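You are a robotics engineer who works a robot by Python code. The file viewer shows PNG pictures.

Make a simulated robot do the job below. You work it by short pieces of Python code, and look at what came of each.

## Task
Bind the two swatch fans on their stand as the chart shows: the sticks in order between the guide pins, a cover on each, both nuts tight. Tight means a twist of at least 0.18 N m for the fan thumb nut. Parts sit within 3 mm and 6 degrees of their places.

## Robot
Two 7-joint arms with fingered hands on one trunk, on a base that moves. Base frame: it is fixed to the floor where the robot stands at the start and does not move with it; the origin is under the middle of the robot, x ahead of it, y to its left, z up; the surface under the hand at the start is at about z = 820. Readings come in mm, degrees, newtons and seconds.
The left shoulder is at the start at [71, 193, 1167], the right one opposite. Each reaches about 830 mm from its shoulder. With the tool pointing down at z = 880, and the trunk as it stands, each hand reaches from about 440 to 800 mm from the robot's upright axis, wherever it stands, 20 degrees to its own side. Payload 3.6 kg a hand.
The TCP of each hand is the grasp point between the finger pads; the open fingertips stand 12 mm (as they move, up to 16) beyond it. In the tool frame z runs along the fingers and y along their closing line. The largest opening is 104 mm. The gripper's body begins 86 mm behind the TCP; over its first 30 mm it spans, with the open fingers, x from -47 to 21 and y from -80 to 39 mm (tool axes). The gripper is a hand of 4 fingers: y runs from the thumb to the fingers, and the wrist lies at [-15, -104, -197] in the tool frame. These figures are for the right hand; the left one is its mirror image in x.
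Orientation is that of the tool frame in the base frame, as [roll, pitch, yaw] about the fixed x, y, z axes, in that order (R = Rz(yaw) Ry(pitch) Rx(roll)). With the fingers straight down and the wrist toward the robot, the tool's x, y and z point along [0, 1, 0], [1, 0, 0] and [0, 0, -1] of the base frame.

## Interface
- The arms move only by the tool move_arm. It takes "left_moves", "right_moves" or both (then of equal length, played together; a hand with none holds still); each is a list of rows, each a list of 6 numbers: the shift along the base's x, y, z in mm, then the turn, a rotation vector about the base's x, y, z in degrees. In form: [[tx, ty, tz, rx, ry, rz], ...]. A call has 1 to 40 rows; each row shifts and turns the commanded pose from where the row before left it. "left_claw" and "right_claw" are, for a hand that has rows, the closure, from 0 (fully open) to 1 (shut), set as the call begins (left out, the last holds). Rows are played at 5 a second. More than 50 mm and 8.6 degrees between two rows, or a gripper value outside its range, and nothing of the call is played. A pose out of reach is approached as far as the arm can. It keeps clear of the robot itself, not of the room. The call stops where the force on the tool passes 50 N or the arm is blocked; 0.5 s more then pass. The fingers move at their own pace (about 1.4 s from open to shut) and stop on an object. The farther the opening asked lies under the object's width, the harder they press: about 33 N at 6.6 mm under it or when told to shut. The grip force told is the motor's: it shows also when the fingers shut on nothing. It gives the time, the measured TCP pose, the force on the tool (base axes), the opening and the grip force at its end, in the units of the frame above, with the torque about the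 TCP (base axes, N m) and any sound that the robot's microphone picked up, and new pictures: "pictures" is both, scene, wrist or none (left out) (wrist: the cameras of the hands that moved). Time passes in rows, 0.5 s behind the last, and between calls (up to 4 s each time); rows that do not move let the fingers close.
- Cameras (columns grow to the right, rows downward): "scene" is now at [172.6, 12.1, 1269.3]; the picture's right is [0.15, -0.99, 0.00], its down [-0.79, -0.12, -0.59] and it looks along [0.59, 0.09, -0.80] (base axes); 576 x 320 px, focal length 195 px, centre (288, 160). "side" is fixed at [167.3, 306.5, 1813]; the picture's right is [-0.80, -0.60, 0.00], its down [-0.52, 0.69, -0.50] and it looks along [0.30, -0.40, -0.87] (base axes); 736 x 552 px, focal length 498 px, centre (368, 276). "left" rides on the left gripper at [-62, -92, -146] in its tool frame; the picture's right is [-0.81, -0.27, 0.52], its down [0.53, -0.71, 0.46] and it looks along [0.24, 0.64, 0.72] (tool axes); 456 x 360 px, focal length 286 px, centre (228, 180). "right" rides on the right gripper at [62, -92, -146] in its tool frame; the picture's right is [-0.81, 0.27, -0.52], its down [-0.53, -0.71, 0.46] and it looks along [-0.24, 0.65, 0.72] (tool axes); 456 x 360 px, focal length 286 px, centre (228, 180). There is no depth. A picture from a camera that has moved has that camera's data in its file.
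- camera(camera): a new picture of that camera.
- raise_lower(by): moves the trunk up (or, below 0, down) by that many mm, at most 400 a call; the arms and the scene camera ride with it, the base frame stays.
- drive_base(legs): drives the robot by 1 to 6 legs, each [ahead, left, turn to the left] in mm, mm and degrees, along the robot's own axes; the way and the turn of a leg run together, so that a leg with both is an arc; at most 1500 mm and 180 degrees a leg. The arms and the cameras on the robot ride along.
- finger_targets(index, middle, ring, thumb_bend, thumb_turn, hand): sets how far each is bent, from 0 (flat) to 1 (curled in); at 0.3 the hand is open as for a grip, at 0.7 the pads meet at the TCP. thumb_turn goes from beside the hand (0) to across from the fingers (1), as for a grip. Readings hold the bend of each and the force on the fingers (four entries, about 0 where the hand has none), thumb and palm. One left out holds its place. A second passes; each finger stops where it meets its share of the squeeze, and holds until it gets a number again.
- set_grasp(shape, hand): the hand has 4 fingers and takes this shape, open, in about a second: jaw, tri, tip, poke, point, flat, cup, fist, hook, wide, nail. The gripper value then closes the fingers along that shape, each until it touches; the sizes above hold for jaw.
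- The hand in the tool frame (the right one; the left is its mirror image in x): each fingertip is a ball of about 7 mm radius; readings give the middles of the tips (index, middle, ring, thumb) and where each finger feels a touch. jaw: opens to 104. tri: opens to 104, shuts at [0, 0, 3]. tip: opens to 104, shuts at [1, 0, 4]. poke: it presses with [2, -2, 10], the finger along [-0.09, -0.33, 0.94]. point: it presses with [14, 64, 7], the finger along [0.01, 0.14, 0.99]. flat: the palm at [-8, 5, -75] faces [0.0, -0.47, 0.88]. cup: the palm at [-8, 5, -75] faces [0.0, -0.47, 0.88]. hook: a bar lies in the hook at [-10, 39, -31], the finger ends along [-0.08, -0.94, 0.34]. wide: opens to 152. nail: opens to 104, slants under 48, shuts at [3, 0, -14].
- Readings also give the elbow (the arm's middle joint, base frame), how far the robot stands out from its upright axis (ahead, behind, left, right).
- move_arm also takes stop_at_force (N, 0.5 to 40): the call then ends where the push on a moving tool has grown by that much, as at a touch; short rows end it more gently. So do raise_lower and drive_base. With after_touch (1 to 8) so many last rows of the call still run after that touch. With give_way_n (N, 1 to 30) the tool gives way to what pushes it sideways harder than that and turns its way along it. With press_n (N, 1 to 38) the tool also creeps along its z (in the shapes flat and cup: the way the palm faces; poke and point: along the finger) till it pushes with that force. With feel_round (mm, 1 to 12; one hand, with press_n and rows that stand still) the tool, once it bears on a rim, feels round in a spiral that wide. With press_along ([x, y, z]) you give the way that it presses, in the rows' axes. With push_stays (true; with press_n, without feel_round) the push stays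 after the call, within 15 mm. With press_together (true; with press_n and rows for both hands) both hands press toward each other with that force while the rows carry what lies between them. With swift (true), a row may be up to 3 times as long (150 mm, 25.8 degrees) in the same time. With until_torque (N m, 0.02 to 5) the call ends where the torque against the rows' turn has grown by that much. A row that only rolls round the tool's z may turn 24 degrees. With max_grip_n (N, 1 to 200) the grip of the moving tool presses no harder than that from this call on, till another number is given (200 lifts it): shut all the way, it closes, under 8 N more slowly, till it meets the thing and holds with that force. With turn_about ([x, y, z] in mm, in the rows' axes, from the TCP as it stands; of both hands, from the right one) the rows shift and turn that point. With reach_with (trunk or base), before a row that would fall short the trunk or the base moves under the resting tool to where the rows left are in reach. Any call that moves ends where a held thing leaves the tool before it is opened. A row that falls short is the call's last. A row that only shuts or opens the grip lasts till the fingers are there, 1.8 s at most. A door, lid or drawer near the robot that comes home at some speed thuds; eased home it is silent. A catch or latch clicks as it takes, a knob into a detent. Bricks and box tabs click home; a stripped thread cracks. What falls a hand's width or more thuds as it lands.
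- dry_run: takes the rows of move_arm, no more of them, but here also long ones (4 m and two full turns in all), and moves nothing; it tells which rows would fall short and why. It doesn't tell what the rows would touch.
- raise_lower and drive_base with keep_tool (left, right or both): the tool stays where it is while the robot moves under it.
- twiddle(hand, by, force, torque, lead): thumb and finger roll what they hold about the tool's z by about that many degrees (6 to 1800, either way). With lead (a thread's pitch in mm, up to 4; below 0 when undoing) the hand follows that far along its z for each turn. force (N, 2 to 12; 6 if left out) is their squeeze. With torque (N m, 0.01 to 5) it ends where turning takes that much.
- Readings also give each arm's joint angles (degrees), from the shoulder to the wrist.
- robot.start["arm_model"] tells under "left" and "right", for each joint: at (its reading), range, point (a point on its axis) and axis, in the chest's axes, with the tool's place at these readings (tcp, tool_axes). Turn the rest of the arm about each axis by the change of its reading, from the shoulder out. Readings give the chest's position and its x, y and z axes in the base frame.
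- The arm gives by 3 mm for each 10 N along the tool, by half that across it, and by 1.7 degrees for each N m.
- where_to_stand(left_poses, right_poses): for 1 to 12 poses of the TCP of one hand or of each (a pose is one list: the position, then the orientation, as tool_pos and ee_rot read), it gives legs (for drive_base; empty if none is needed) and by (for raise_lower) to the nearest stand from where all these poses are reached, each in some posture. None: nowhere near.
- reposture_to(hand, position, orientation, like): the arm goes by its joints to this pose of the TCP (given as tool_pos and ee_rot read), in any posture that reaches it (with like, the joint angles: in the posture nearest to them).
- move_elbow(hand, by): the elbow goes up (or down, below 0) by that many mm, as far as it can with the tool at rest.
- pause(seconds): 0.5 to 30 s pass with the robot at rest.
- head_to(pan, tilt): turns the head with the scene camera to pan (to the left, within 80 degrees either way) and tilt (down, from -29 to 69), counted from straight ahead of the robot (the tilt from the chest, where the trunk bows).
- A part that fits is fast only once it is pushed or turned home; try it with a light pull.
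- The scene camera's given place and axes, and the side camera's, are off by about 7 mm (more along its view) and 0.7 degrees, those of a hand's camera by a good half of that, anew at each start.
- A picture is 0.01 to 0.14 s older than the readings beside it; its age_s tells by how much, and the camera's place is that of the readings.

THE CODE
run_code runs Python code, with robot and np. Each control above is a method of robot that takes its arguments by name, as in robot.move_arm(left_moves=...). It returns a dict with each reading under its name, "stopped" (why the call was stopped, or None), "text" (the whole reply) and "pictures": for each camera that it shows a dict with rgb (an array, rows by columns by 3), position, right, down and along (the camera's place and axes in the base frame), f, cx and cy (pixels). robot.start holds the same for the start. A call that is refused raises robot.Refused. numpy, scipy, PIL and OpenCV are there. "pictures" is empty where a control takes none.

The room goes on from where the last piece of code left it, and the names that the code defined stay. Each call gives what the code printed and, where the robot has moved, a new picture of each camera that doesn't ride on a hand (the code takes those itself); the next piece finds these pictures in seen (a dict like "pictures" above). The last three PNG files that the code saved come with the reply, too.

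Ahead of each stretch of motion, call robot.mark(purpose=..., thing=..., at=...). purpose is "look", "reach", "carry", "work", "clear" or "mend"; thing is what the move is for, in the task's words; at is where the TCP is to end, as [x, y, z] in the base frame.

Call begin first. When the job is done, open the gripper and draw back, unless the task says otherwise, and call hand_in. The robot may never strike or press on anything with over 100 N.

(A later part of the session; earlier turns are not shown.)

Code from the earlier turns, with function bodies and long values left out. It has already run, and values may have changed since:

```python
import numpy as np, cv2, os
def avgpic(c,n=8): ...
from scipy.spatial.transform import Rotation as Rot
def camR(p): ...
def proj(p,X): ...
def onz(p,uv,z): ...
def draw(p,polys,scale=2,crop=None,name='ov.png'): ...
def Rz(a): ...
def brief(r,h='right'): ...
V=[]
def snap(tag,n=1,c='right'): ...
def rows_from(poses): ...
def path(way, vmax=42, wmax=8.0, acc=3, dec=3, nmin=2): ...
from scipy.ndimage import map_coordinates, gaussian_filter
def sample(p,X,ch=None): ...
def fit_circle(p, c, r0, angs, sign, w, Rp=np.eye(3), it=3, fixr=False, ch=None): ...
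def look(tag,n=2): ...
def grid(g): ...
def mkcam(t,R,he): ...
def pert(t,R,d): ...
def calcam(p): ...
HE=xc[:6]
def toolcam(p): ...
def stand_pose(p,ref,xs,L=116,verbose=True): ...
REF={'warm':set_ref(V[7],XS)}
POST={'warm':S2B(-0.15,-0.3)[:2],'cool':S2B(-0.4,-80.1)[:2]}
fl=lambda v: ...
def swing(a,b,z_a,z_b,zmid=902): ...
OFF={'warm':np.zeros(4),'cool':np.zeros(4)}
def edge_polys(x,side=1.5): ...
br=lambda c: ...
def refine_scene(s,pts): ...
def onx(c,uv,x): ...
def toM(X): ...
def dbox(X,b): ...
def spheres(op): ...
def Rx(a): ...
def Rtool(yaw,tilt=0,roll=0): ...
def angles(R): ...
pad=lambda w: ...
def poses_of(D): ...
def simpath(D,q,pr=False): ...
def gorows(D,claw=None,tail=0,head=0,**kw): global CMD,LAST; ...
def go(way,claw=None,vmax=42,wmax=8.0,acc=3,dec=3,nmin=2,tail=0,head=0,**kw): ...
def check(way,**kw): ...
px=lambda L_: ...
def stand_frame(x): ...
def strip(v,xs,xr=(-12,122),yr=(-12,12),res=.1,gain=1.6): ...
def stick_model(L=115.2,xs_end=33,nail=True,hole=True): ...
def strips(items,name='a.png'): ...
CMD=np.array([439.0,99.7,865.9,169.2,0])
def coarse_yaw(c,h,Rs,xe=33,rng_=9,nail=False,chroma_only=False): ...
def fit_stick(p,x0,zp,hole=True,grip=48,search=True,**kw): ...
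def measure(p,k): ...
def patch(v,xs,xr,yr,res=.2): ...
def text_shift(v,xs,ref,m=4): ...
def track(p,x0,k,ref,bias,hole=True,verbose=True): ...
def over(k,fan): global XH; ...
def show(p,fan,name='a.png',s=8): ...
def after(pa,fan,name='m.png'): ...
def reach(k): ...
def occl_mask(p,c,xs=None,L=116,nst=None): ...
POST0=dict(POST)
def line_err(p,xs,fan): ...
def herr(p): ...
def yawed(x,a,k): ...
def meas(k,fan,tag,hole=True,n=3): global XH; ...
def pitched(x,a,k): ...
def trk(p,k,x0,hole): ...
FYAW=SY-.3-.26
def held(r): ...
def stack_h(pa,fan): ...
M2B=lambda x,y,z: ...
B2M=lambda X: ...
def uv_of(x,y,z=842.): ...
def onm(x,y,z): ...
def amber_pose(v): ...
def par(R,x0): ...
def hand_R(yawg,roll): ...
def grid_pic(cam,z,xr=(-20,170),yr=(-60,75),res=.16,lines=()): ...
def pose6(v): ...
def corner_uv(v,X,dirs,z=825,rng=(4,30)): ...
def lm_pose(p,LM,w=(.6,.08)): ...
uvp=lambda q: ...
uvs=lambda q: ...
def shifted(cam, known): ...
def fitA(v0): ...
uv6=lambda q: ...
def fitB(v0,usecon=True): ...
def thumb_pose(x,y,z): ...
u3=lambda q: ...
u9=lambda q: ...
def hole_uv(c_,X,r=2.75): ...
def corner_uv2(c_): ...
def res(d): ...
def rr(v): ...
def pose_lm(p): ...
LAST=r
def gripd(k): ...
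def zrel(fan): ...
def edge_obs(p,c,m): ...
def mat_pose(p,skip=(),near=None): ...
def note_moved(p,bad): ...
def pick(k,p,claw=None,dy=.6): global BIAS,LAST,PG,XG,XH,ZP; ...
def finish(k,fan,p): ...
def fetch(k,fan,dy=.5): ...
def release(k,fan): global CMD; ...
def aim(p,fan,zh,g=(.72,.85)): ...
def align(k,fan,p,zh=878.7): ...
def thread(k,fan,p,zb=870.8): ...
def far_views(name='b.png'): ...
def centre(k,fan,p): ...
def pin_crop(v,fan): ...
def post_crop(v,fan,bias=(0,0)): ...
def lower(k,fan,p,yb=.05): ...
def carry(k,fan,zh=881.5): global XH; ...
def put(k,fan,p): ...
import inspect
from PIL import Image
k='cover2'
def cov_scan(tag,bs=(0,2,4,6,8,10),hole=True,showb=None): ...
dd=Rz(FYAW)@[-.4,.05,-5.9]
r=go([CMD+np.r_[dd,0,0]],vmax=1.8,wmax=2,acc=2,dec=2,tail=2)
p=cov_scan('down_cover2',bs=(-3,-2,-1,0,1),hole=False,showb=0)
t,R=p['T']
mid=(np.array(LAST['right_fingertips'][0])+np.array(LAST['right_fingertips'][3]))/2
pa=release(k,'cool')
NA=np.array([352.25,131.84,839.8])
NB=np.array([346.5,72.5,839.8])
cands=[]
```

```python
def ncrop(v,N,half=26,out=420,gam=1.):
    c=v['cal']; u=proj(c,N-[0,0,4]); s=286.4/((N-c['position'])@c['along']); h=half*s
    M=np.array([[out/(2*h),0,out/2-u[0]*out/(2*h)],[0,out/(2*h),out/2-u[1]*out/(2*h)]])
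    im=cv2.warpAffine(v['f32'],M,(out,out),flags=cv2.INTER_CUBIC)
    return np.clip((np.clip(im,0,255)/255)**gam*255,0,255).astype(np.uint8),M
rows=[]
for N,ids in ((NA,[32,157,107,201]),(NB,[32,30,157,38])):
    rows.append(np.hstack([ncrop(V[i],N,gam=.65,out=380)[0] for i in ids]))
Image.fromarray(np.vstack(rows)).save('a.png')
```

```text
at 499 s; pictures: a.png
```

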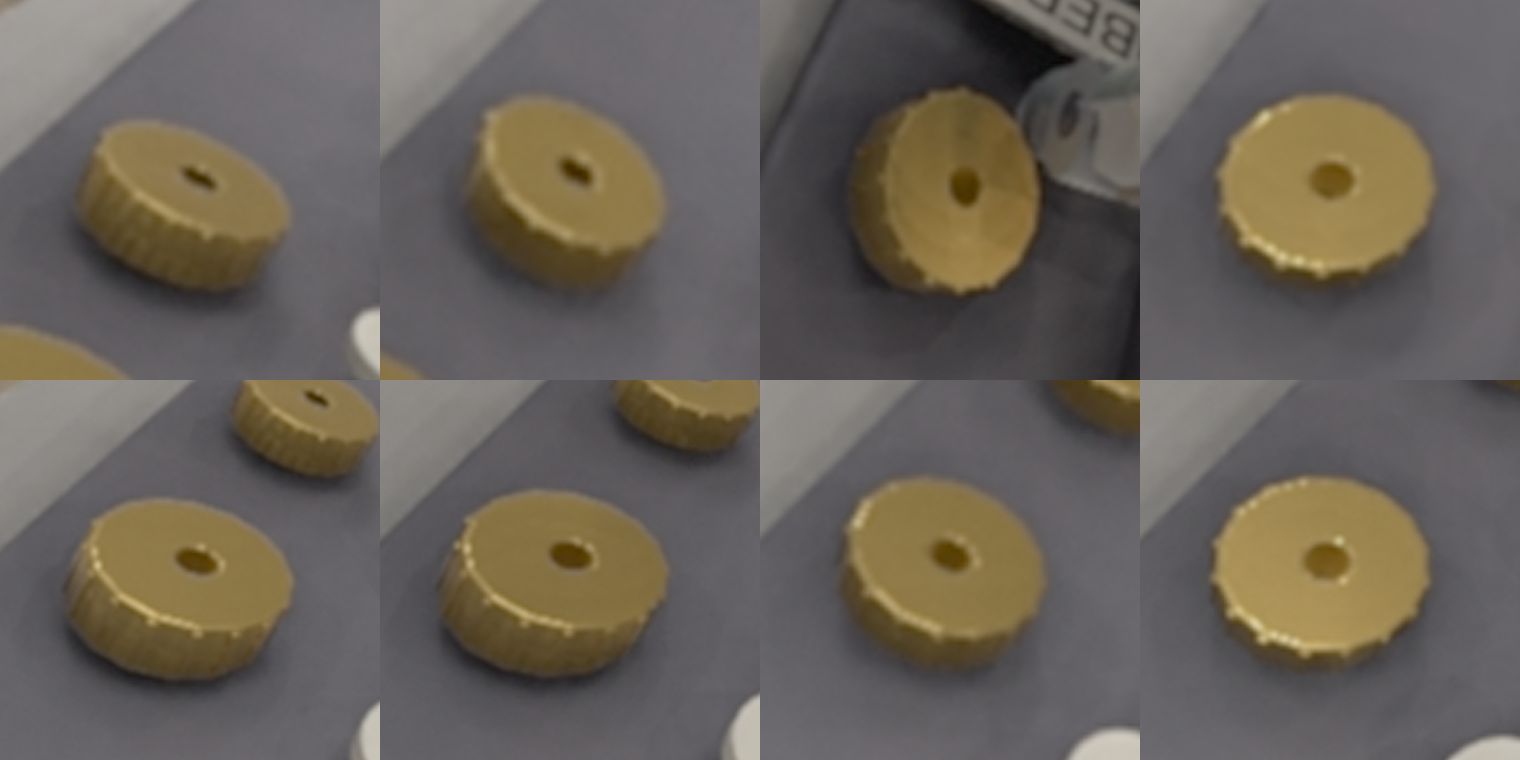

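```python
from scipy.ndimage import map_coordinates
from scipy.optimize import least_squares
from scipy.spatial import ConvexHull
def gold(v):
    f=v['f32']; return (f[...,0]-f[...,2])/(f.sum(-1)/3+25)
def hull_uv(c,ctr,R,H,Rn=np.eye(3),n=120):
    a=np.linspace(0,2*np.pi,n,endpoint=False); D=np.stack([np.cos(a),np.sin(a),0*a],1)@Rn.T
    P=np.vstack([ctr+R*D,ctr+R*D-H*Rn[:,2]]); uv=proj(c,P); hh=ConvexHull(uv); return uv[hh.vertices],hh.vertices<n
def sil_obs(v,c,ctr,R,H,Rn=np.eye(3),w=3.5,ch=None):
    g=(v['f32'][...,0]-v['f32'][...,2]) if ch is None else ch
    uv,top=hull_uv(c,ctr,R,H,Rn); t=np.roll(uv,-1,0)-np.roll(uv,1,0); n=np.stack([t[:,1],-t[:,0]],1); n/=np.linalg.norm(n,axis=1,keepdims=True)
    n*=np.sign(((uv-uv.mean(0))*n).sum(1))[:,None]
    s=np.arange(-w,w+.01,.1); Q=uv[:,None]+n[:,None]*s[None,:,None]; S=map_coordinates(g,[Q[...,1]-.5+PXO,Q[...,0]-.5+PXO],order=1)
    G=-np.gradient(gaussian_filter(S,(0,4)),axis=1); mx=G.max(1,keepdims=True); W=np.clip(G-.5*mx,0,None); e=(W*s).sum(1)/(W.sum(1)+1e-9)
    ok=(mx[:,0]>.35*np.median(mx))&(uv[:,0]>5)&(uv[:,0]<450)&(uv[:,1]>5)&(uv[:,1]<355)
    return (uv+n*e[:,None])[ok]
def hull_dist(c,pts,ctr,R,H,Rn=np.eye(3)):
    uv,_=hull_uv(c,ctr,R,H,Rn); eq=ConvexHull(uv).equations; return (pts@eq[:,:2].T+eq[:,2]).max(1)
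```

```text
at 499 s; pictures: none, as the robot has not moved
```

```python
PXO=0.
def fit_nut(ids,x0):
    x=np.array(x0,float)
    for it in range(4):
        obs=[(V[i]['cal'],sil_obs(V[i],V[i]['cal'],x[:3],x[3],x[4],w=3.5 if it<2 else 2.5)) for i in ids]
        hs=[]
        for i in ids:
            c=dict(V[i]['cal']); c['f32']=V[i]['f32']; c.pop('g',None); c.pop('g0',None)
            cc,rr,ee=fit_circle(c,x[:3],2.6,np.arange(0,360,10),1,1.6,ch=0); hs.append((proj(c,cc),rr))
        def res(y): return np.concatenate([hull_dist(c,o,y[:3],y[3],y[4])/np.sqrt(len(o)/20) for c,o in obs]+[(proj(V[i]['cal'],y[:3])-h[0])*2 for i,h in zip(ids,hs)])
        s=least_squares(res,x,loss='soft_l1',f_scale=.3); x=s.x
    print(np.round(x,2),'rms',np.sqrt(np.mean(s.fun**2)),'bore r',np.round([h[1] for h in hs],2))
    print(np.round(s.fun[-2*len(ids):]/2,2))
    return x
XA=fit_nut([2,3,13,16,30,32,34,38,105,146,147,156,157,201,203],[352.25,131.84,839.8,14,11])
XB=fit_nut([2,3,13,16,30,32,34,38,156,157],[346.5,72.5,839.8,14,11])
print(B2M(XA[:3]),B2M(XB[:3]))
```

```text
[352.14 132.57 837.8   12.76   8.47] rms 0.2528364886845265 bore r [2.38 2.4  2.59 2.61 2.17 2.19 2.55 2.53 2.79 2.71 2.78 2.29 2.25 2.75 2.76]
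[ 0.14 -0.5  -0.08 -0.13  0.09 -0.5   0.14 -0.43  0.16  0.23 -1.01 -0.97 -0.19 -0.17 -0.07 -0.08 -0.16 -0.66  0.64 -1.39  0.46 -1.03 -0.23 -0.03 -0.45  0.38 -0.06 -0.63  0.3  -1.37]
[345.91  73.09 837.29  12.82   8.36] rms 0.3357633605561289 bore r [2.73 2.74 2.71 2.79 2.62 2.61 2.8  2.84 2.57 2.58]
[ 0.27 -0.84  0.1  -0.51  0.46 -1.26  0.57 -1.33 -0.29  0.28 -2.16 -1.55  0.23 -0.83  0.32 -0.7   0.01 -0.35 -0.39  0.22]
[-37.39 -49.16 837.8 ] [ -37.42 -108.97  837.29]
at 499 s; pictures: none, as the robot has not moved
```

```python
def fit_bore(ids,x0):
    x=np.array(x0,float)
    for it in range(3):
        hs=[]
        for i in ids:
            c=dict(V[i]['cal']); c['f32']=V[i]['f32']; c.pop('g',None); c.pop('g0',None)
            cc,rr,ee=fit_circle(c,x[:3],2.6,np.arange(0,360,10),1,1.6,ch=0); hs.append((proj(c,cc),rr))
        s=least_squares(lambda y:np.concatenate([(proj(V[i]['cal'],y)-h[0]) for i,h in zip(ids,hs)]),x,loss='soft_l1',f_scale=.3); x=s.x
    print(np.round(x,2),np.round(s.fun,1)); return x
NA=fit_bore([2,3,13,16,30,32,34,38,105,146,147,156,157,201,203],NA); NB=fit_bore([2,3,13,16,30,32,34,38,156,157],NB)
def novl(v,N,R=13.2,H=10,out=380,Rn=np.eye(3),gam=.65,c=None):
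    im,M=ncrop(v,N,half=20,gam=gam,out=out); a=np.linspace(0,2*np.pi,60); D=np.stack([np.cos(a),np.sin(a),0*a],1)@Rn.T
    for P,col in ((N+R*D,(255,0,0)),(N+R*D-H*Rn[:,2],(0,255,255)),(N+2.6*D,(255,0,0))):
        uv=(proj(v['cal'],P)-.5)@M[:,:2].T+M[:,2]; cv2.polylines(im,[np.round(uv*16).astype(np.int32)],False,col,1,cv2.LINE_AA,4)
    return im
Image.fromarray(np.vstack([np.hstack([novl(V[i],N) for i in ids]) for N,ids in ((NA,[32,157,147,201]),(NB,[32,30,157,38]))])).save('a.png')
print(B2M(NA),B2M(NB))
```

```text
[352.31 131.76 838.57] [ 0.2 -0.2  0.1  0.   0.1 -0.   0.1 -0.1  0.7  0.  -0.4 -1.3 -0.1  0.2  0.   0.2 -0.3  0.1  0.1 -0.3 -0.1  0.1 -0.1  0.1 -0.2  0.4 -0.1  0.2  0.3 -0.6]
[346.13  72.17 838.31] [ 0.1 -0.2 -0.   0.1  0.  -0.1  0.1 -0.2  0.4  0.1 -1.4 -1.9 -0.   0.2  0.1  0.1  0.1 -0.  -0.3  0.4]
[-37.13 -49.96 838.57] [ -37.12 -109.86  838.31]
at 499 s; pictures: a.png
```

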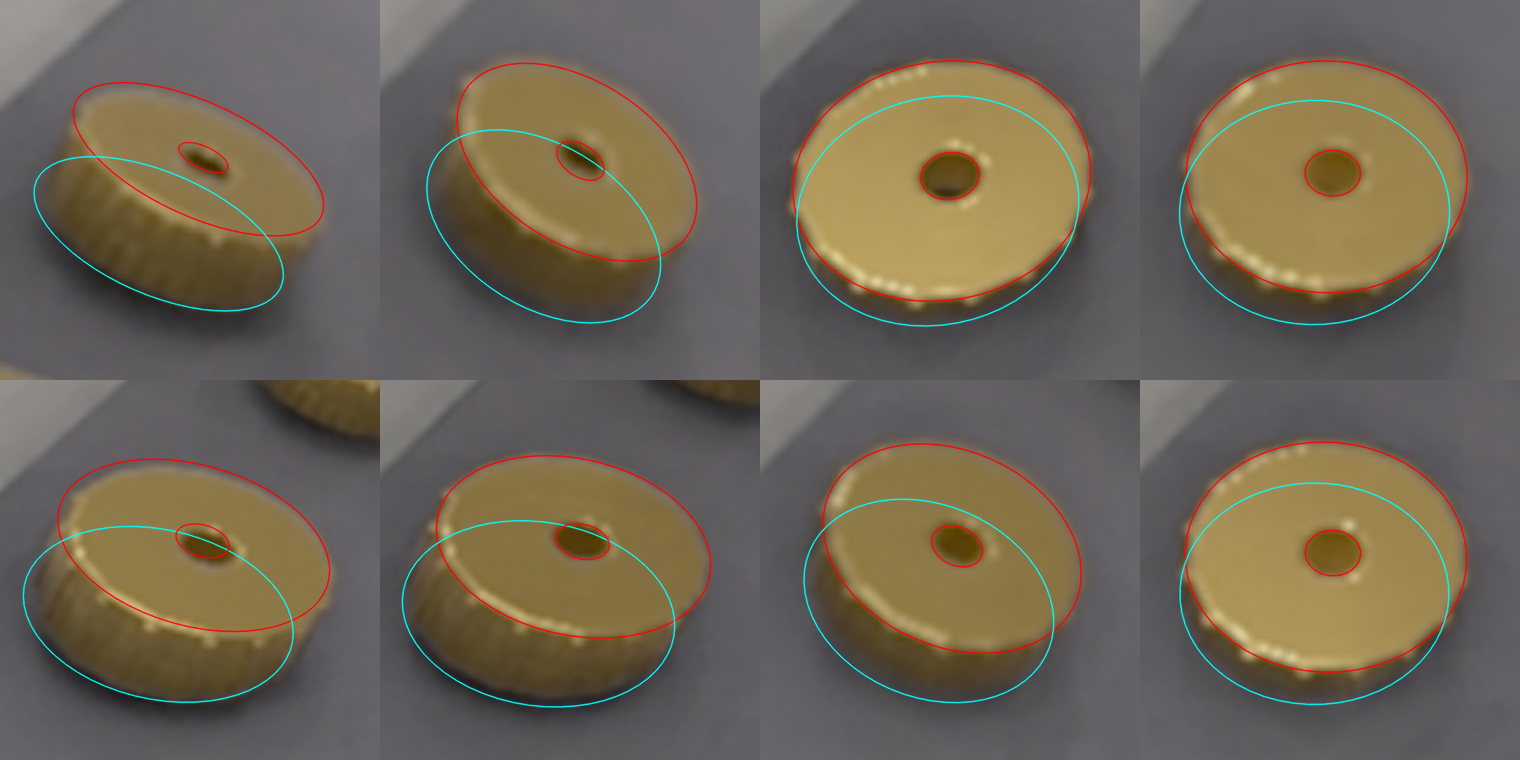

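```python
for nm,N in (('A',NA),('B',NB)):
    for yw in (-6,20,40,60,90,120,150,175,200):
        hv=[N[0],N[1],862,yw,0]; way=swing(CMD,hv,905,885,910)+[hv,[N[0],N[1],839,yw,0]]
        D=path([pad(CMD)]+[pad(w) for w in way])
        if len(D)>41: D=D[np.round(np.linspace(0,len(D)-1,41)).astype(int)]
        tx=robot.dry_run(right_moves=rows_from(poses_of(D)))['text'].split('\n')[0]
        o=simpath(D,LAST['right_joint angles'])
        print(nm,yw,len(D),np.round(o[-1][0]),'cl',round(min(x[1] for x in o)),tx[:230])
```

```text
A -6 18 [ 130.   -3. -144.   67.  142.  -89.  169.] cl 188 right hand would fall short: row 7, 8, 9, 10, 11, 12, 13, 14, 15, 16 (row 7: joint 6, 7 at its end (1 is at the shoulder); short by 20.0 mm and 0.0 degrees; another posture of the arm reaches the last pose; with reach_with the rob
A 20 18 [ 140.   -8. -144.   87.  133.  -78.  169.] cl 186 right hand would fall short: row 8, 9, 10, 11, 12, 13, 14, 15, 16 (row 8: joint 6, 7 at its end (1 is at the shoulder); short by 20.0 mm and 1.0 degrees; another posture of the arm reaches the last pose; with reach_with the robot 
A 40 18 [ 108.   14. -102.   95.   79. -112.  169.] cl 184 right hand would fall short: row 9, 10, 11, 12, 13, 14, 15, 16 (row 9: joint 6, 7 at its end (1 is at the shoulder); short by 12.0 mm and 1.0 degrees; another posture of the arm reaches the last pose; with reach_with the robot loo
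A 60 18 [ 109.   15. -106.  111.   70. -112.  169.] cl 183 right hand would fall short: row 12, 13, 14 (row 12: joint 6, 7 at its end (1 is at the shoulder); short by 41.0 mm and 5.0 degrees; another posture of the arm reaches the last pose; with reach_with the robot looks for a place fro
A 90 18 [ 118.   16. -118.  125.   59. -102.  157.] cl 180 every row is in reach
A 120 20 [ 120.   24. -122.  135.   39.  -91.  133.] cl 177 every row is in reach
A 150 24 [ 101.   44. -103.  138.   25.  -78.   86.] cl 173 right hand would fall short: row 16, 18 (row 16: joint 4 at its end (1 is at the shoulder); short by 25.0 mm and 8.0 degrees; another posture of the arm reaches the last pose; with reach_with the robot looks for a place from which
A 175 27 [ 91.  52. -90. 134.  36. -60.  49.] cl 169 right hand would fall short: row 16, 17, 18, 19 (row 16: joint 4 at its end (1 is at the shoulder); short by 21.0 mm and 7.0 degrees; another posture of the arm reaches the last pose; with reach_with the robot looks for a place fr
A 200 30 [102.  54. -99. 127.  60. -42.  13.] cl 157 right hand would fall short: row 17, 18 (row 17: joint 4 at its end (1 is at the shoulder); short by 11.0 mm and 4.0 degrees; another posture of the arm reaches the last pose; with reach_with the robot looks for a place from which
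B -6 17 [ 134.    7. -144.   83.  139.  -83.  169.] cl 184 right hand would fall short: row 7, 8, 9, 10, 11, 12, 13, 14, 15 (row 7: joint 6, 7 at its end (1 is at the shoulder); short by 29.0 mm and 0.0 degrees; another posture of the arm reaches the last pose; with reach_with the robot l
B 20 17 [ 143.   -1. -144.   99.  130.  -75.  169.] cl 181 right hand would fall short: row 8, 9, 10, 11, 12, 13, 14, 15 (row 8: joint 6, 7 at its end (1 is at the shoulder); short by 31.0 mm and 1.0 degrees; another posture of the arm reaches the last pose; with reach_with the robot look
B 40 17 [ 105.   28. -100.  110.   75. -112.  169.] cl 179 right hand would fall short: row 9, 10, 11, 12, 13, 14, 15 (row 9: joint 6, 7 at its end (1 is at the shoulder); short by 28.0 mm and 2.0 degrees; another posture of the arm reaches the last pose; with reach_with the robot looks f
B 60 17 [ 108.   26. -106.  123.   68. -112.  169.] cl 177 right hand would fall short: row 11, 12, 13, 14 (row 11: joint 6, 7 at its end (1 is at the shoulder); short by 32.0 mm and 4.0 degrees; the last pose is in reach with the trunk moved by -50.0 mm; with reach_with the robot looks f
B 90 17 [ 116.   22. -120.  137.   55. -107.  163.] cl 174 every row is in reach
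B 120 20 [  91.   38. -100.  141.   24. -108.  112.] cl 170 right hand would fall short: row 12, 13, 14, 15, 16, 17 (row 12: joint 4 at its end (1 is at the shoulder); short by 20.0 mm and 5.0 degrees; the last pose is in reach with the trunk moved by 50.0 mm; with reach_with the robot loo
B 150 24 [ 62.  50. -66. 141.  20. -83.  61.] cl 166 right hand would fall short: row 13, 14, 15, 16, 17, 18, 19, 20, 21 (row 13: joint 4 at its end (1 is at the shoulder); short by 20.0 mm and 6.0 degrees; the last pose is in reach with the trunk moved by 50.0 mm; with reach_with t
B 175 27 [ 58.  59. -58. 141.  37. -65.  32.] cl 143 right hand would fall short: row 14, 15, 16, 17, 18, 19, 20, 21, 22, 23, 24 (row 14: joint 4 at its end (1 is at the shoulder); short by 21.0 mm and 8.0 degrees; another posture of the arm reaches the last pose; with reach_with th
B 200 30 [ 69.  63. -66. 136.  60. -53.   1.] cl 140 right hand would fall short: row 15, 16, 17, 18, 19, 20, 21, 22, 23, 24, 25, 27 (row 15: joint 4 at its end (1 is at the shoulder); short by 16.0 mm and 6.0 degrees; another posture of the arm reaches the last pose; with reach_wit
at 499 s; pictures: scene, side
```

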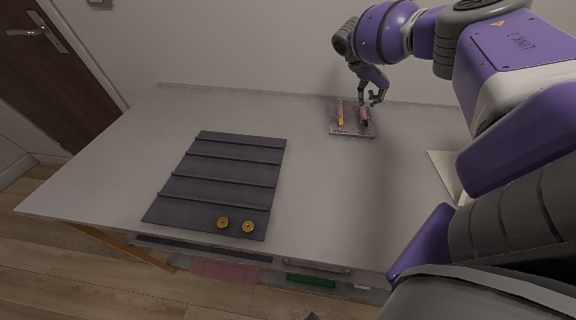

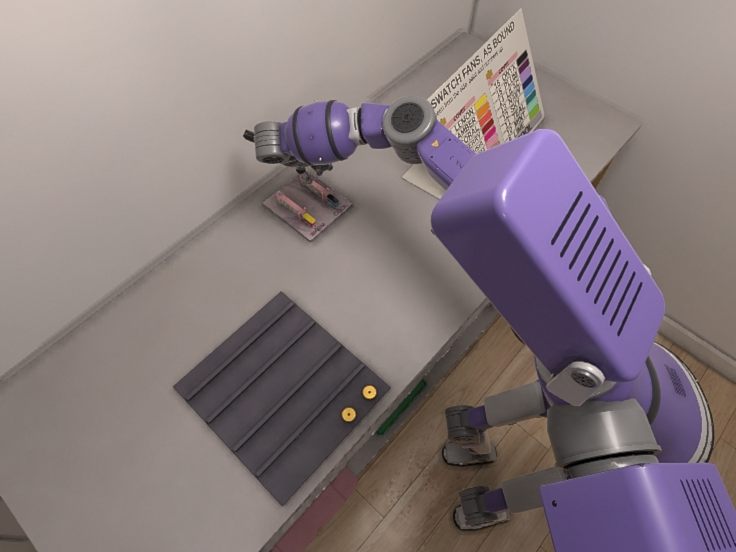

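```python
NZ=838.4; NOPEN=.63
NA[2]=NB[2]=NZ
def nut_reach(N,yw):
    t=N-Rtool(yw)@[.5,-.5,0]; hv=[t[0],t[1],860,yw,0]; way=swing(CMD,hv,903,884,906)+[hv]; o=check(way); print(np.round(o[-1][0]))
    robot.mark(purpose='reach',thing='fan thumb nut',at=fl([t[0],t[1],839]))
    r=go(way,claw=NOPEN,dec=4,tail=1); brief(r)
    if r['stopped']: raise RuntimeError(r['text'])
    p=look('hover_nut',4); calcam(p); return p
p=nut_reach(NA,100)
a=np.linspace(0,2*np.pi,40); D_=np.stack([np.cos(a),np.sin(a),0*a],1)
im=draw(p['cal'],[(N+r_*D_,(255,0,0)) for N in (NA,NB) for r_ in (2.6,13)],2,None,None) if False else None
Image.fromarray(np.hstack([cv2.resize(p['rgb'],(760,600),interpolation=cv2.INTER_CUBIC),novl(p,NA,out=600)])).save('a.png')
```

```text
[ 121.   19. -117.  131.   55. -100.  149.]
t 502.9 stop None pos [353.8, 129.1, 860.0] rot [179.6, 0.0, 99.8] F [0.8, -0.7, 0.0] w 34.8 g 0.1
  q [120.5, 19.7, -116.0, 131.3, 54.4, -101.9, 148.5] elb [485.7, -34.7, 1160.8] tips [[0.2, 26.5, 3.9], [-8.2, -4.3, -46.9], [-25.0, -7.1, -55.7], [0.3, -26.8, 2.6]] ff [0.0, 0.0, 0.0, 0.1, 0.0, 0.0]
at 503 s; pictures: scene, side, a.png
```

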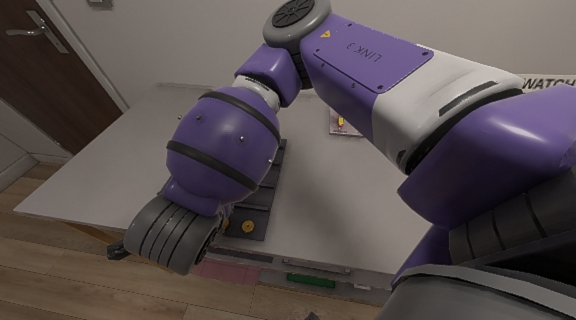

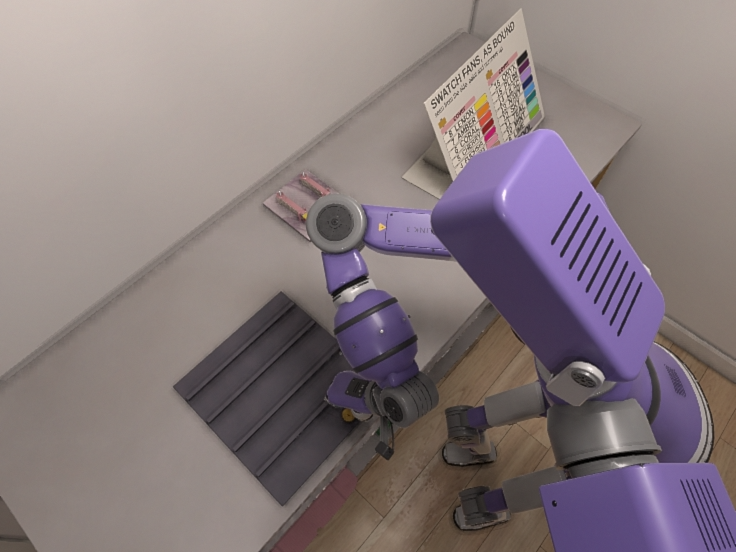

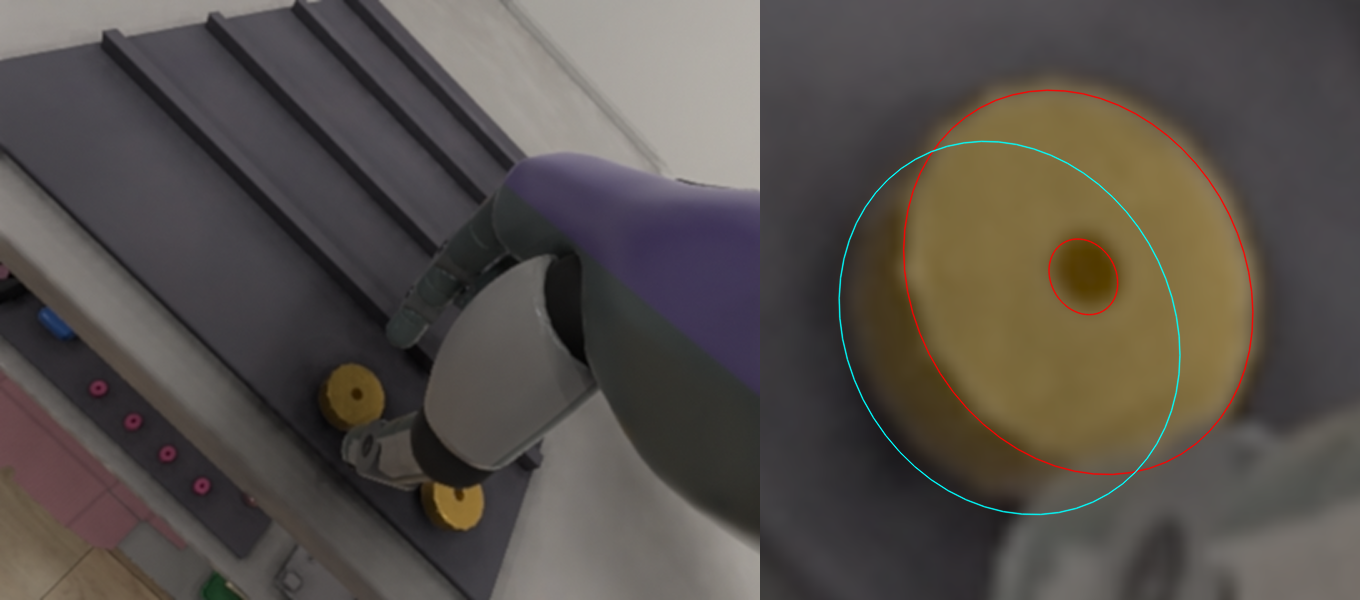

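```python
def bore_uv(p,c,X,Rp=np.eye(3)):
    cc=dict(c); cc['f32']=p['f32']; cc.pop('g0',None); cc.pop('g',None)
    g=np.arange(-3,3.01,.5); best=None
    a=np.radians(np.arange(0,360,30)); D=np.cos(a)[:,None]*Rp[:,0]+np.sin(a)[:,None]*Rp[:,1]
    for dx in g:
        for dy in g:
            Y=X+dx*Rp[:,0]+dy*Rp[:,1]; s=sample(cc,Y+3.8*D,0).mean()-sample(cc,Y+1.4*D,0).mean()
            if best is None or s>best[0]: best=(s,Y)
    Y,rr,ee=fit_circle(cc,best[1],2.6,np.arange(0,360,10),1,1.5,Rp=Rp,ch=0); return proj(cc,Y),rr,ee,Y
def nut_pose(p,Ns):
    c=calcam(p); t0,R0=p['T']; m=occl_mask(p,c); obs=[]
    for N in Ns:
        uv,rr,ee,Y=bore_uv(p,c,N); print('bore',np.round(Y-N,2),'r %.2f e %.2f'%(rr,ee))
        if abs(rr-2.6)<.45 and ee<.15: obs.append((N,uv))
    eo=edge_obs(p,c,m)
    def res(d):
        cc=mkcam(*pert(t0,R0,d),HE); out=[(proj(cc,N)-uv)/.3 for N,uv in obs]
        for nm,(X,u,n,e) in eo.items():
            Q=np.array([onz(cc,q_,825.25) for q_ in u[::2]]); out.append(((Q-X[::2])@n)/((.35 if nm=='left' else .2)*np.sqrt(len(Q)/1.5)))
        return np.r_[np.concatenate(out) if out else [],(d[:3]-[-.1,-.6,-.25])/[.8,.8,.5],d[3:]/.08]
    s=least_squares(res,np.zeros(6),loss='soft_l1'); p['T']=pert(t0,R0,s.x); p['cal']=dict(p,**mkcam(*p['T'],HE))
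    print('fit',s.x,len(obs),list(eo),'tool',p['T'][0],'reading',LAST['right_tool_pos'],'cmd',CMD)
nut_pose(p,[NA,NB])
print(Rot.from_matrix(p['T'][1]).as_euler('xyz',degrees=True))
```

```text
bore [ 0.6  -0.02  0.  ] r 2.52 e 0.04
bore [ 0.41 -0.06  0.  ] r 2.48 e 0.08
fit [-0.17 -0.2  -0.53 -0.02  0.    0.01] 2 ['left'] tool [353.23 128.79 859.58] reading [353.8, 129.1, 860.0] cmd [352.89 131.35 860.   100.     0.  ]
[179.57   0.03  99.8 ]
at 503 s; pictures: none, as the robot has not moved
```

```python
t,R=p['T']; tt=NA-R@[.5,-.3,0]; tt[2]=839.2; d=tt-t; d[:2]*=.7; tgt=CMD+np.r_[d,0,0]; print(d)
r=go([tgt+[0,0,11,0,0],tgt],vmax=6,wmax=4,acc=2,dec=3,tail=1,stop_at_force=3); brief(r)
p=look('at_nut',4); nut_pose(p,[NA,NB]); t,R=p['T']; print('nut in tool',R.T@(NA-t))
Image.fromarray(np.hstack([cv2.resize(p['rgb'],(760,600),interpolation=cv2.INTER_CUBIC),novl(p,NA,out=600)])).save('a.png')
```

```text
[ -0.38   1.77 -20.38]
t 504.4 stop None pos [353.2, 132.9, 840.8] rot [179.7, -0.1, 99.7] F [-0.6, -0.4, -0.1] w 34.8 g 0.0
  q [117.9, 18.6, -118.6, 128.8, 51.4, -100.2, 149.1] elb [483.6, -27.5, 1150.6] tips [[0.2, 26.5, 3.9], [-8.2, -4.3, -46.9], [-25.0, -7.1, -55.7], [0.3, -26.8, 2.6]] ff [0.0, 0.0, 0.0, 0.1, 0.0, 0.0]
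bore [0.68 0.89 0.  ] r 2.55 e 0.04
bore [0.55 0.73 0.  ] r 2.45 e 0.04
fit [ 0.01 -1.27 -0.94 -0.08  0.01 -0.  ] 2 ['left'] tool [352.77 131.33 840.19] reading [353.2, 132.9, 840.8] cmd [352.51 133.12 839.62 100.     0.  ]
nut in tool [ 0.5  -0.39  1.78]
at 504 s; pictures: scene, side, a.png
```

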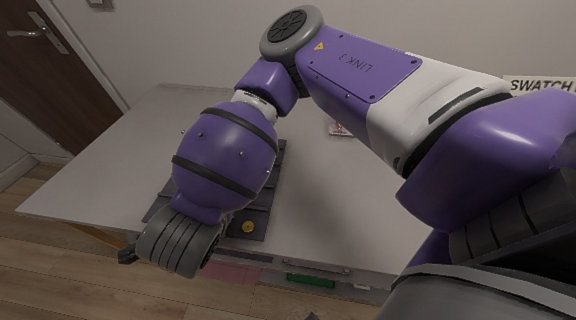

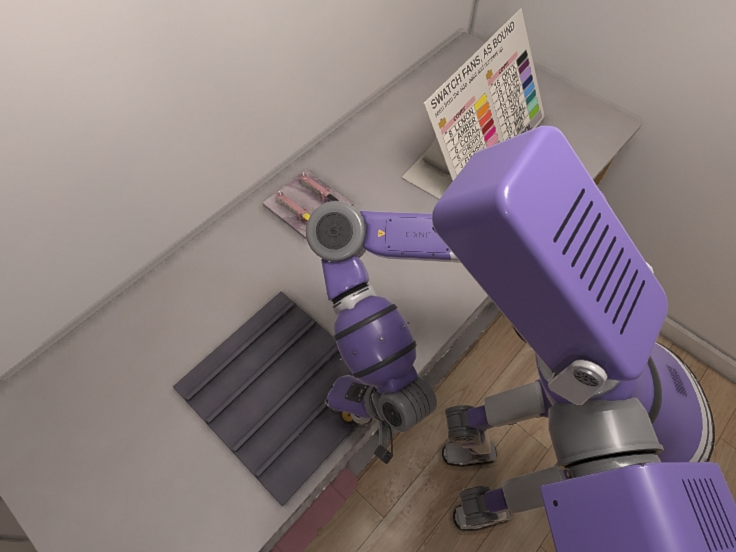

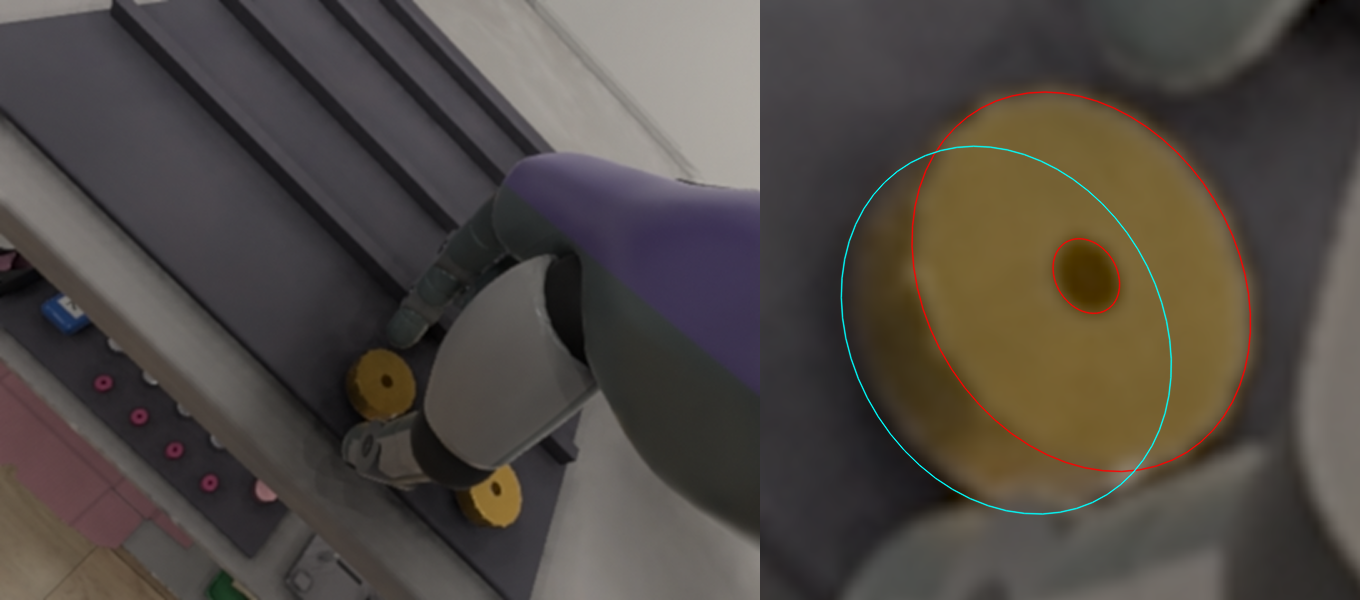

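```python
r=go([CMD+[0,0,-1.7,0,0]],nmin=1,acc=1,dec=1,tail=1,stop_at_force=3); brief(r)
p=look('at_nut',4); nut_pose(p,[NA,NB]); t,R=p['T']; print('nut in tool',R.T@(NA-t))
zp=(t[2]+LAST['right_tool_pos'][2])/2-NZ
if -1<zp<1.2 and not r['stopped']:
    r=robot.move_arm(right_moves=[[0]*6],right_claw=1.0,max_grip_n=8); LAST=r; brief(r); print(r['right_touch'],r.get('right_mean force'))
    p=look('grip_nut',6); nut_pose(p,[NB]); t,R=p['T']; PGN=p
    uv,rr,ee,Y=bore_uv(p,p['cal'],NA); print(Y-NA,rr,ee,'nut in tool',R.T@(Y-t))
Image.fromarray(np.hstack([cv2.resize(p['rgb'],(760,600),interpolation=cv2.INTER_CUBIC),novl(p,NA,out=600)])).save('a.png')
```

```text
t 505.1 stop None pos [352.9, 132.1, 839.1] rot [179.6, -0.1, 99.7] F [-0.4, -0.1, -1.0] w 34.8 g 0.1
  q [117.6, 18.6, -118.8, 128.5, 51.0, -100.1, 149.1] elb [481.1, -28.8, 1151.7] tips [[0.2, 26.5, 3.9], [-8.2, -4.3, -46.9], [-25.0, -7.1, -55.7], [0.3, -26.8, 2.6]] ff [0.0, 0.0, 0.0, 0.0, 0.0, 0.0]
bore [-1.18  1.12  0.  ] r 2.51 e 0.05
bore [-1.41  1.21  0.  ] r 2.44 e 0.06
fit [ 1.43 -1.27 -0.27 -0.05  0.01  0.01] 2 ['left'] tool [353.93 131.44 838.5 ] reading [352.9, 132.1, 839.1] cmd [352.51 133.12 837.92 100.     0.  ]
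nut in tool [ 0.58 -1.54  0.1 ]
t 506.2 stop None pos [352.8, 132.0, 839.0] rot [179.6, -0.1, 99.7] F [-0.9, 0.2, 0.4] w 20.1 g 7.6
  q [117.6, 18.5, -118.8, 128.5, 51.0, -100.1, 149.2] elb [481.1, -28.8, 1151.7] tips [[0.1, 15.2, 3.6], [-8.0, -3.8, -48.4], [-25.0, -7.6, -57.5], [-1.2, -19.1, 2.8]] ff [6.6, 0.0, 0.1, 0.0, 6.5, 0.0]
[[-0.1, 11.5, 3.3], None, None, [1.1, -13.0, 2.7]] [0.06, 0.03, 0.37]
bore [-0.66  0.95  0.  ] r 2.42 e 0.06
fit [ 0.99 -1.37 -0.61 -0.04  0.01  0.  ] 1 ['left'] tool [353.36 131.24 838.08] reading [352.8, 132.0, 839.0] cmd [352.51 133.12 837.92 100.     0.  ]
[-0.72 -0.5   0.  ] 2.5315604442635626 0.07549102565656882 nut in tool [ 0.32 -1.74 -0.33]
at 506 s; pictures: scene, side, a.png
```

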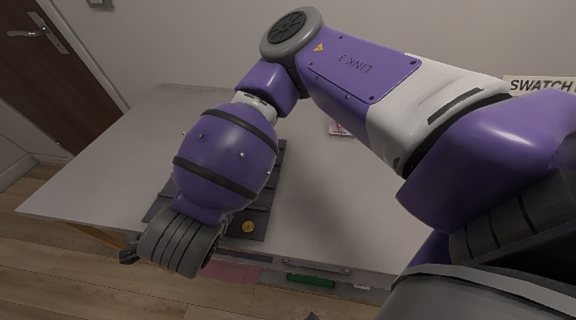

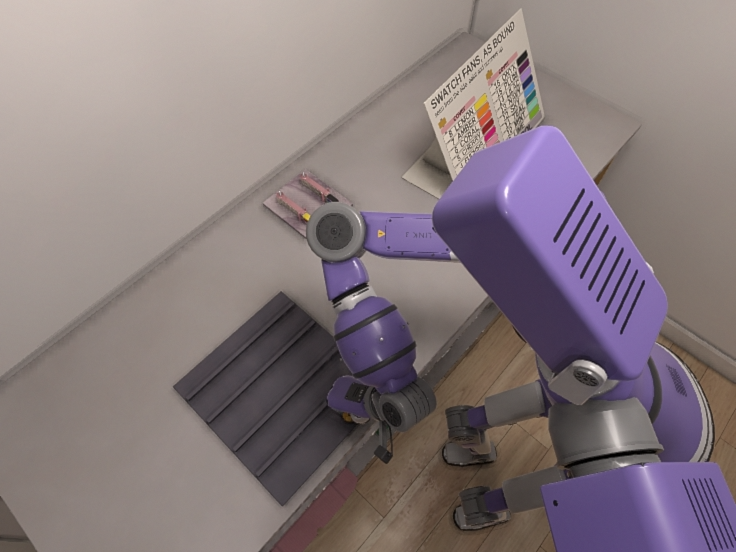

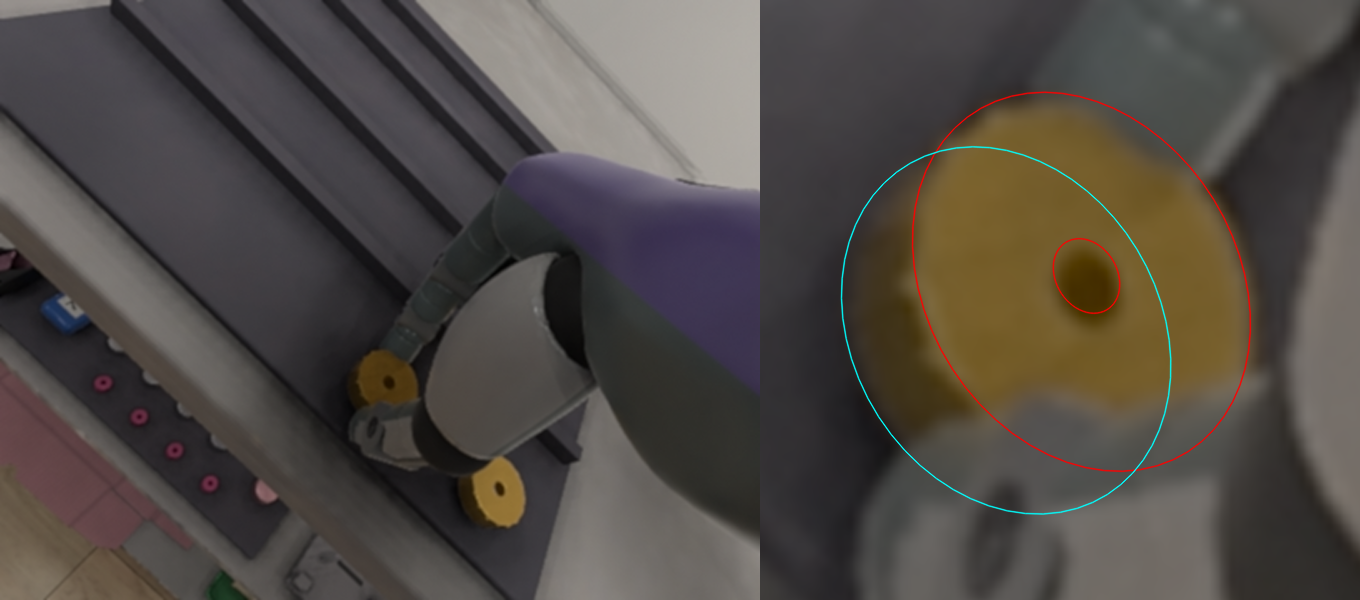

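```python
print({k_:(v_.shape if hasattr(v_,'shape') else v_) for k_,v_ in REF['warm'].items()}, POST, POST0, OFF)
Image.fromarray(np.hstack([np.clip(128+REF[f_]['D']*6,0,255).astype(np.uint8)*REF[f_]['ok'][...,None] for f_ in ('warm','cool')]).astype(np.uint8)).resize((1400,700)).save('a.png')
```

```text
{'D': (232, 260, 2), 'ok': (232, 260)} {'warm': array([ 810.59, -186.54]), 'cool': array([ 802.82, -266.26])} {'warm': array([ 810.18, -186.1 ]), 'cool': array([ 802.92, -265.77])} {'warm': array([-1.5 , -0.5 , -0.5 ,  0.05]), 'cool': array([-0.6 ,  0.2 , -0.5 ,  0.05])}
at 506 s; pictures: a.png
```

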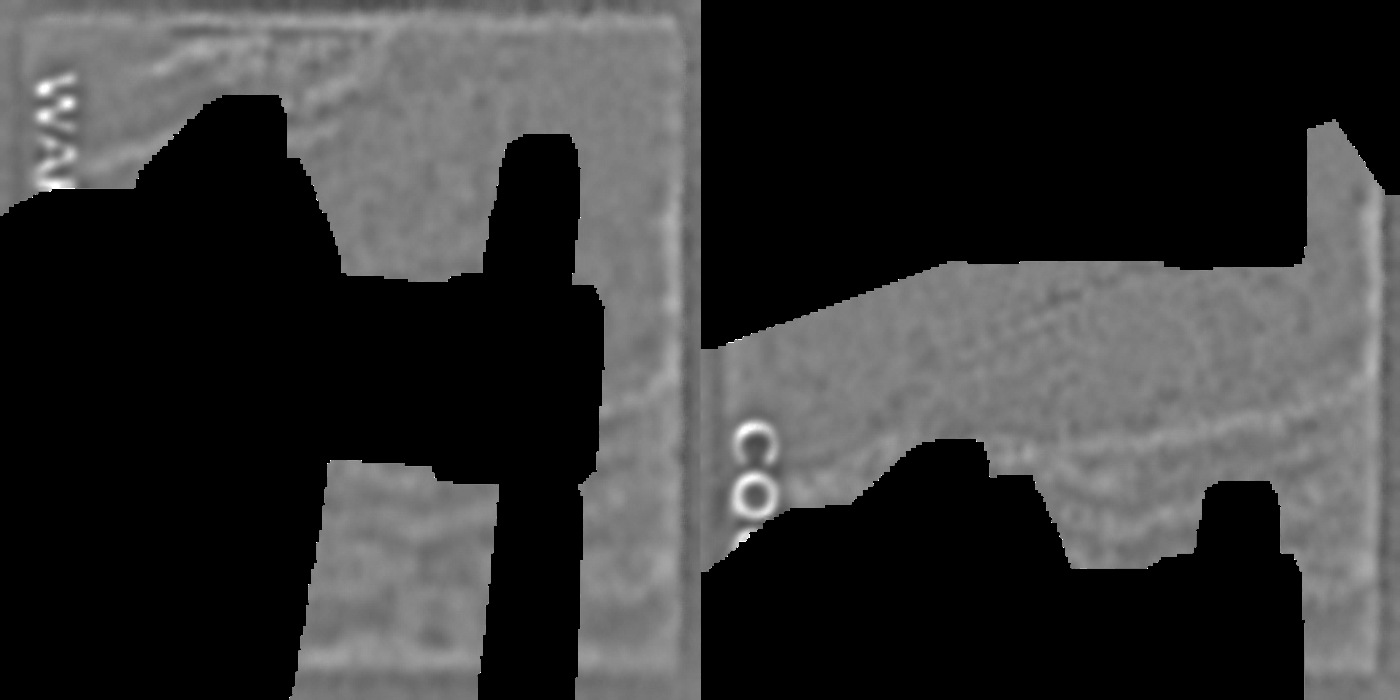

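```python
NT=np.array([.2,-1.2,.2])   # top of bore in tool frame
def nut_carry(fan,yw=15,z=893):
    tt=np.r_[POST[fan],z]-Rtool(yw)@[NT[0],NT[1],0]+np.r_[OFF[fan][:2]*.7,-.5]
    hv=[*tt,yw,0]; way=[CMD+[0,0,14,0,0]]+swing(CMD,hv,885,906,910)+[hv]; o=check(way); print(np.round(o[-1][0]))
    robot.mark(purpose='carry',thing='fan thumb nut',at=fl([tt[0],tt[1],874]))
    r=go(way,acc=4,dec=5,tail=2); brief(r)
    if r['stopped']: raise RuntimeError(r['text'])
    p=look('over_nut',6); calcam(p); return p
p=nut_carry('warm'); print(LAST['right_touch'],LAST["right joints allow a turn about the tool's z of"])
after(p,'warm')
```

```text
[ 123.   55. -120.   49.   75.  -87.  115.]
t 510.3 stop None pos [810.0, -187.6, 892.5] rot [-179.9, 0.2, 15.1] F [-0.7, -1.0, 0.8] w 19.6 g 7.4
  q [120.1, 54.5, -115.8, 47.5, 72.8, -87.1, 114.0] elb [518.6, -219.3, 1163.7] tips [[1.5, 16.7, 4.0], [-8.4, -2.9, -58.2], [-26.4, -4.1, -66.9], [1.2, -18.2, 2.5]] ff [7.4, 0.1, 0.0, 0.0, 7.4, 0.0]
[[-0.2, 11.0, 4.1], None, None, [0.5, -13.2, 3.2]] [10.0, -140.0]
at 510 s; pictures: scene, side, m.png
```

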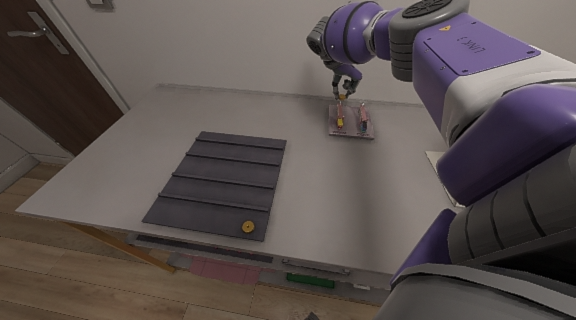

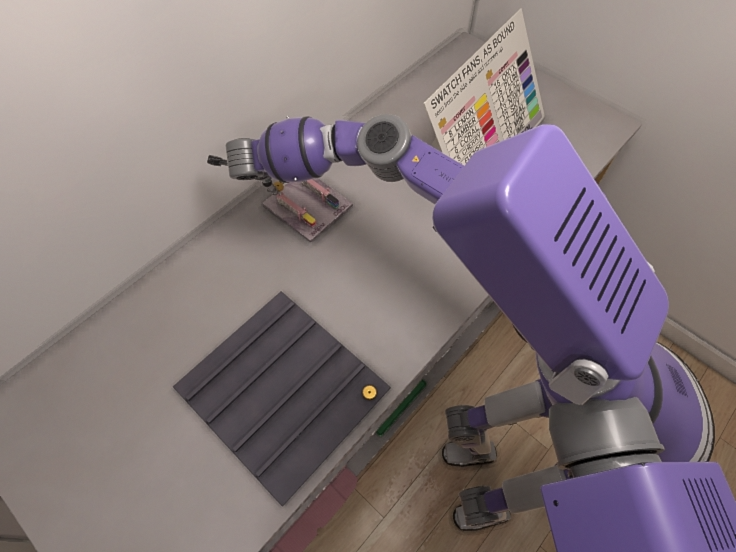

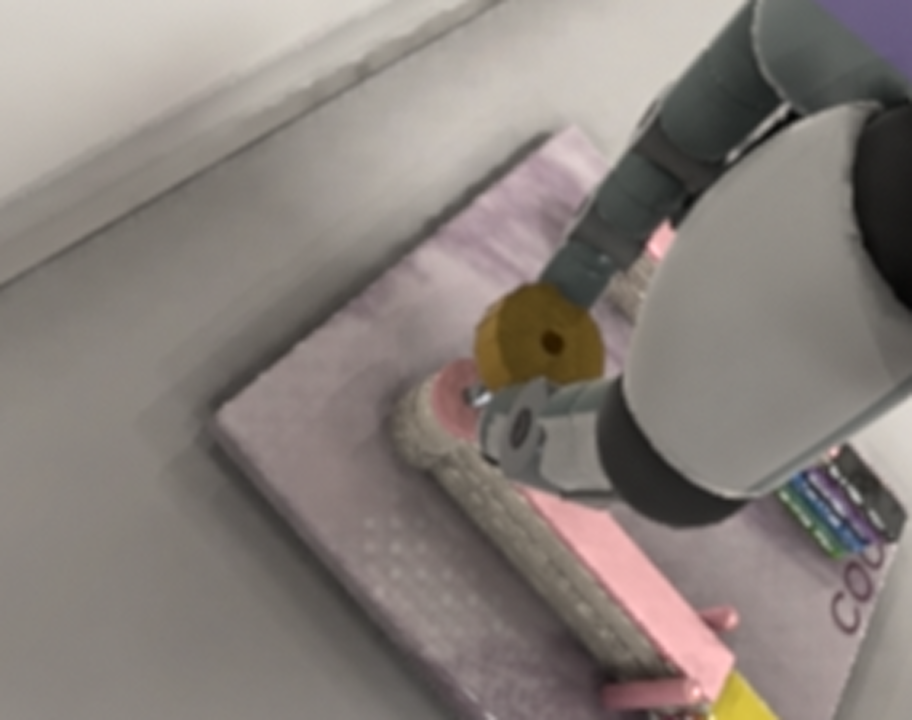

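```python
if '_occl0' not in globals(): _occl0=occl_mask
NUTON=set()
def occl_mask(p,c,xs=None,L=116,nst=None):
    m=_occl0(p,c,xs,L,nst); e=np.zeros_like(m); tc=toolcam(p)
    a=np.linspace(0,2*np.pi,24); D=np.stack([np.cos(a),np.sin(a),0*a],1)
    def hull(cam,X):
        if ((X-cam['position'])@camR(cam)[:,2]).min()<25: return
        cv2.fillConvexPoly(e,cv2.convexHull(np.round(proj(cam,X)).astype(np.int32)),1)
    hull(tc,np.vstack([15*D+[0,-1,-2],15*D+[0,-1,13]]))
    tips=np.array(p['r']['right_fingertips']) if 'r' in p else None
    if tips is not None:
        S=np.array([[x,y,z] for x in(-1,1) for y in(-1,1) for z in(-1,1)])
        hull(tc,np.vstack([tips[3]+S*9,tips[3]+[0,-18,-25]+S*11])); hull(tc,np.vstack([tips[0]+S*7,tips[0]+[0,18,-35]+S*9]))
    for f in NUTON: hull(c,np.vstack([np.r_[POST[f],860]+14*D,np.r_[POST[f],878]+14*D]))
    return m|cv2.dilate(e,np.ones((5,5),np.uint8))
def nut_in_hand(p,z=None):
    tc=toolcam(p); X=NT.copy()
    if z is not None: X[2]=z
    uv,rr,ee,Y=bore_uv(p,tc,X); return Y,rr,ee
def nut_meas(p,fan,name='a.png'):
    global NT
    ncc=stand_pose(p,REF[fan],None); t,R=p['T']; Y,rr,ee=nut_in_hand(p); NT=Y
    W=lambda X:Rz(FYAW).T@(t+R@X-np.r_[POST[fan],832])
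    tc=np.array([x for x in (p['r']['right_touch'][0],p['r']['right_touch'][3]) if x is not None])
    print('bore in tool',Y,'r %.2f e %.2f'%(rr,ee),'touch mid',tc.mean(0) if len(tc)==2 else None)
    p['top']=W(Y); p['bot']=W(Y+[0,0,10]); print('top',p['top'],'bottom',p['bot'],'cmd-true',CMD[:3]-t,'rpy',Rot.from_matrix(R).as_euler('xyz',degrees=True))
    N=t+R@Y; im,M=ncrop(p,N-[0,0,8],half=32,gam=.7,out=720); a=np.linspace(0,2*np.pi,60); D=np.stack([np.cos(a),np.sin(a),0*a],1); Dn=D@R.T
    Ps=[(N+13*Dn,(255,0,0)),(N+13*Dn+R@[0,0,10],(0,255,255)),(N+2.6*Dn,(255,0,0)),(np.r_[POST[fan],861.5]+2.2*D,(0,0,255)),(np.r_[POST[fan],861.5]+9.2*D,(0,0,255)),(np.r_[POST[fan],873]+2.2*D,(0,0,255))]
    im0=im.copy()
    for P,col in Ps:
        uv=(proj(p['cal'],P)-.5)@M[:,:2].T+M[:,2]; cv2.polylines(im,[np.round(uv*16).astype(np.int32)],False,col,1,cv2.LINE_AA,4)
    Image.fromarray(np.hstack([im0,im])).save(name); return ncc
print('at grip',nut_in_hand(PGN))
nut_meas(p,'warm')
```

```text
at grip (array([ 0.09, -1.39,  0.2 ]), np.float64(2.536823627660036), np.float64(0.07163028864030757))
stand fit [ 0.24 -0.59  0.56 -0.04 -0.04  0.04] n 3512 ncc 0.936
bore in tool [ 1.08 -0.21  0.2 ] r 2.48 e 0.08 touch mid [ 0.15 -1.1   3.65]
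top [ 0.21 -0.94 60.59] bottom [ 0.18 -0.94 50.59] cmd-true [-0.06 -0.12 -0.29] rpy [-179.94    0.12   15.09]
at 510 s; pictures: a.png
```

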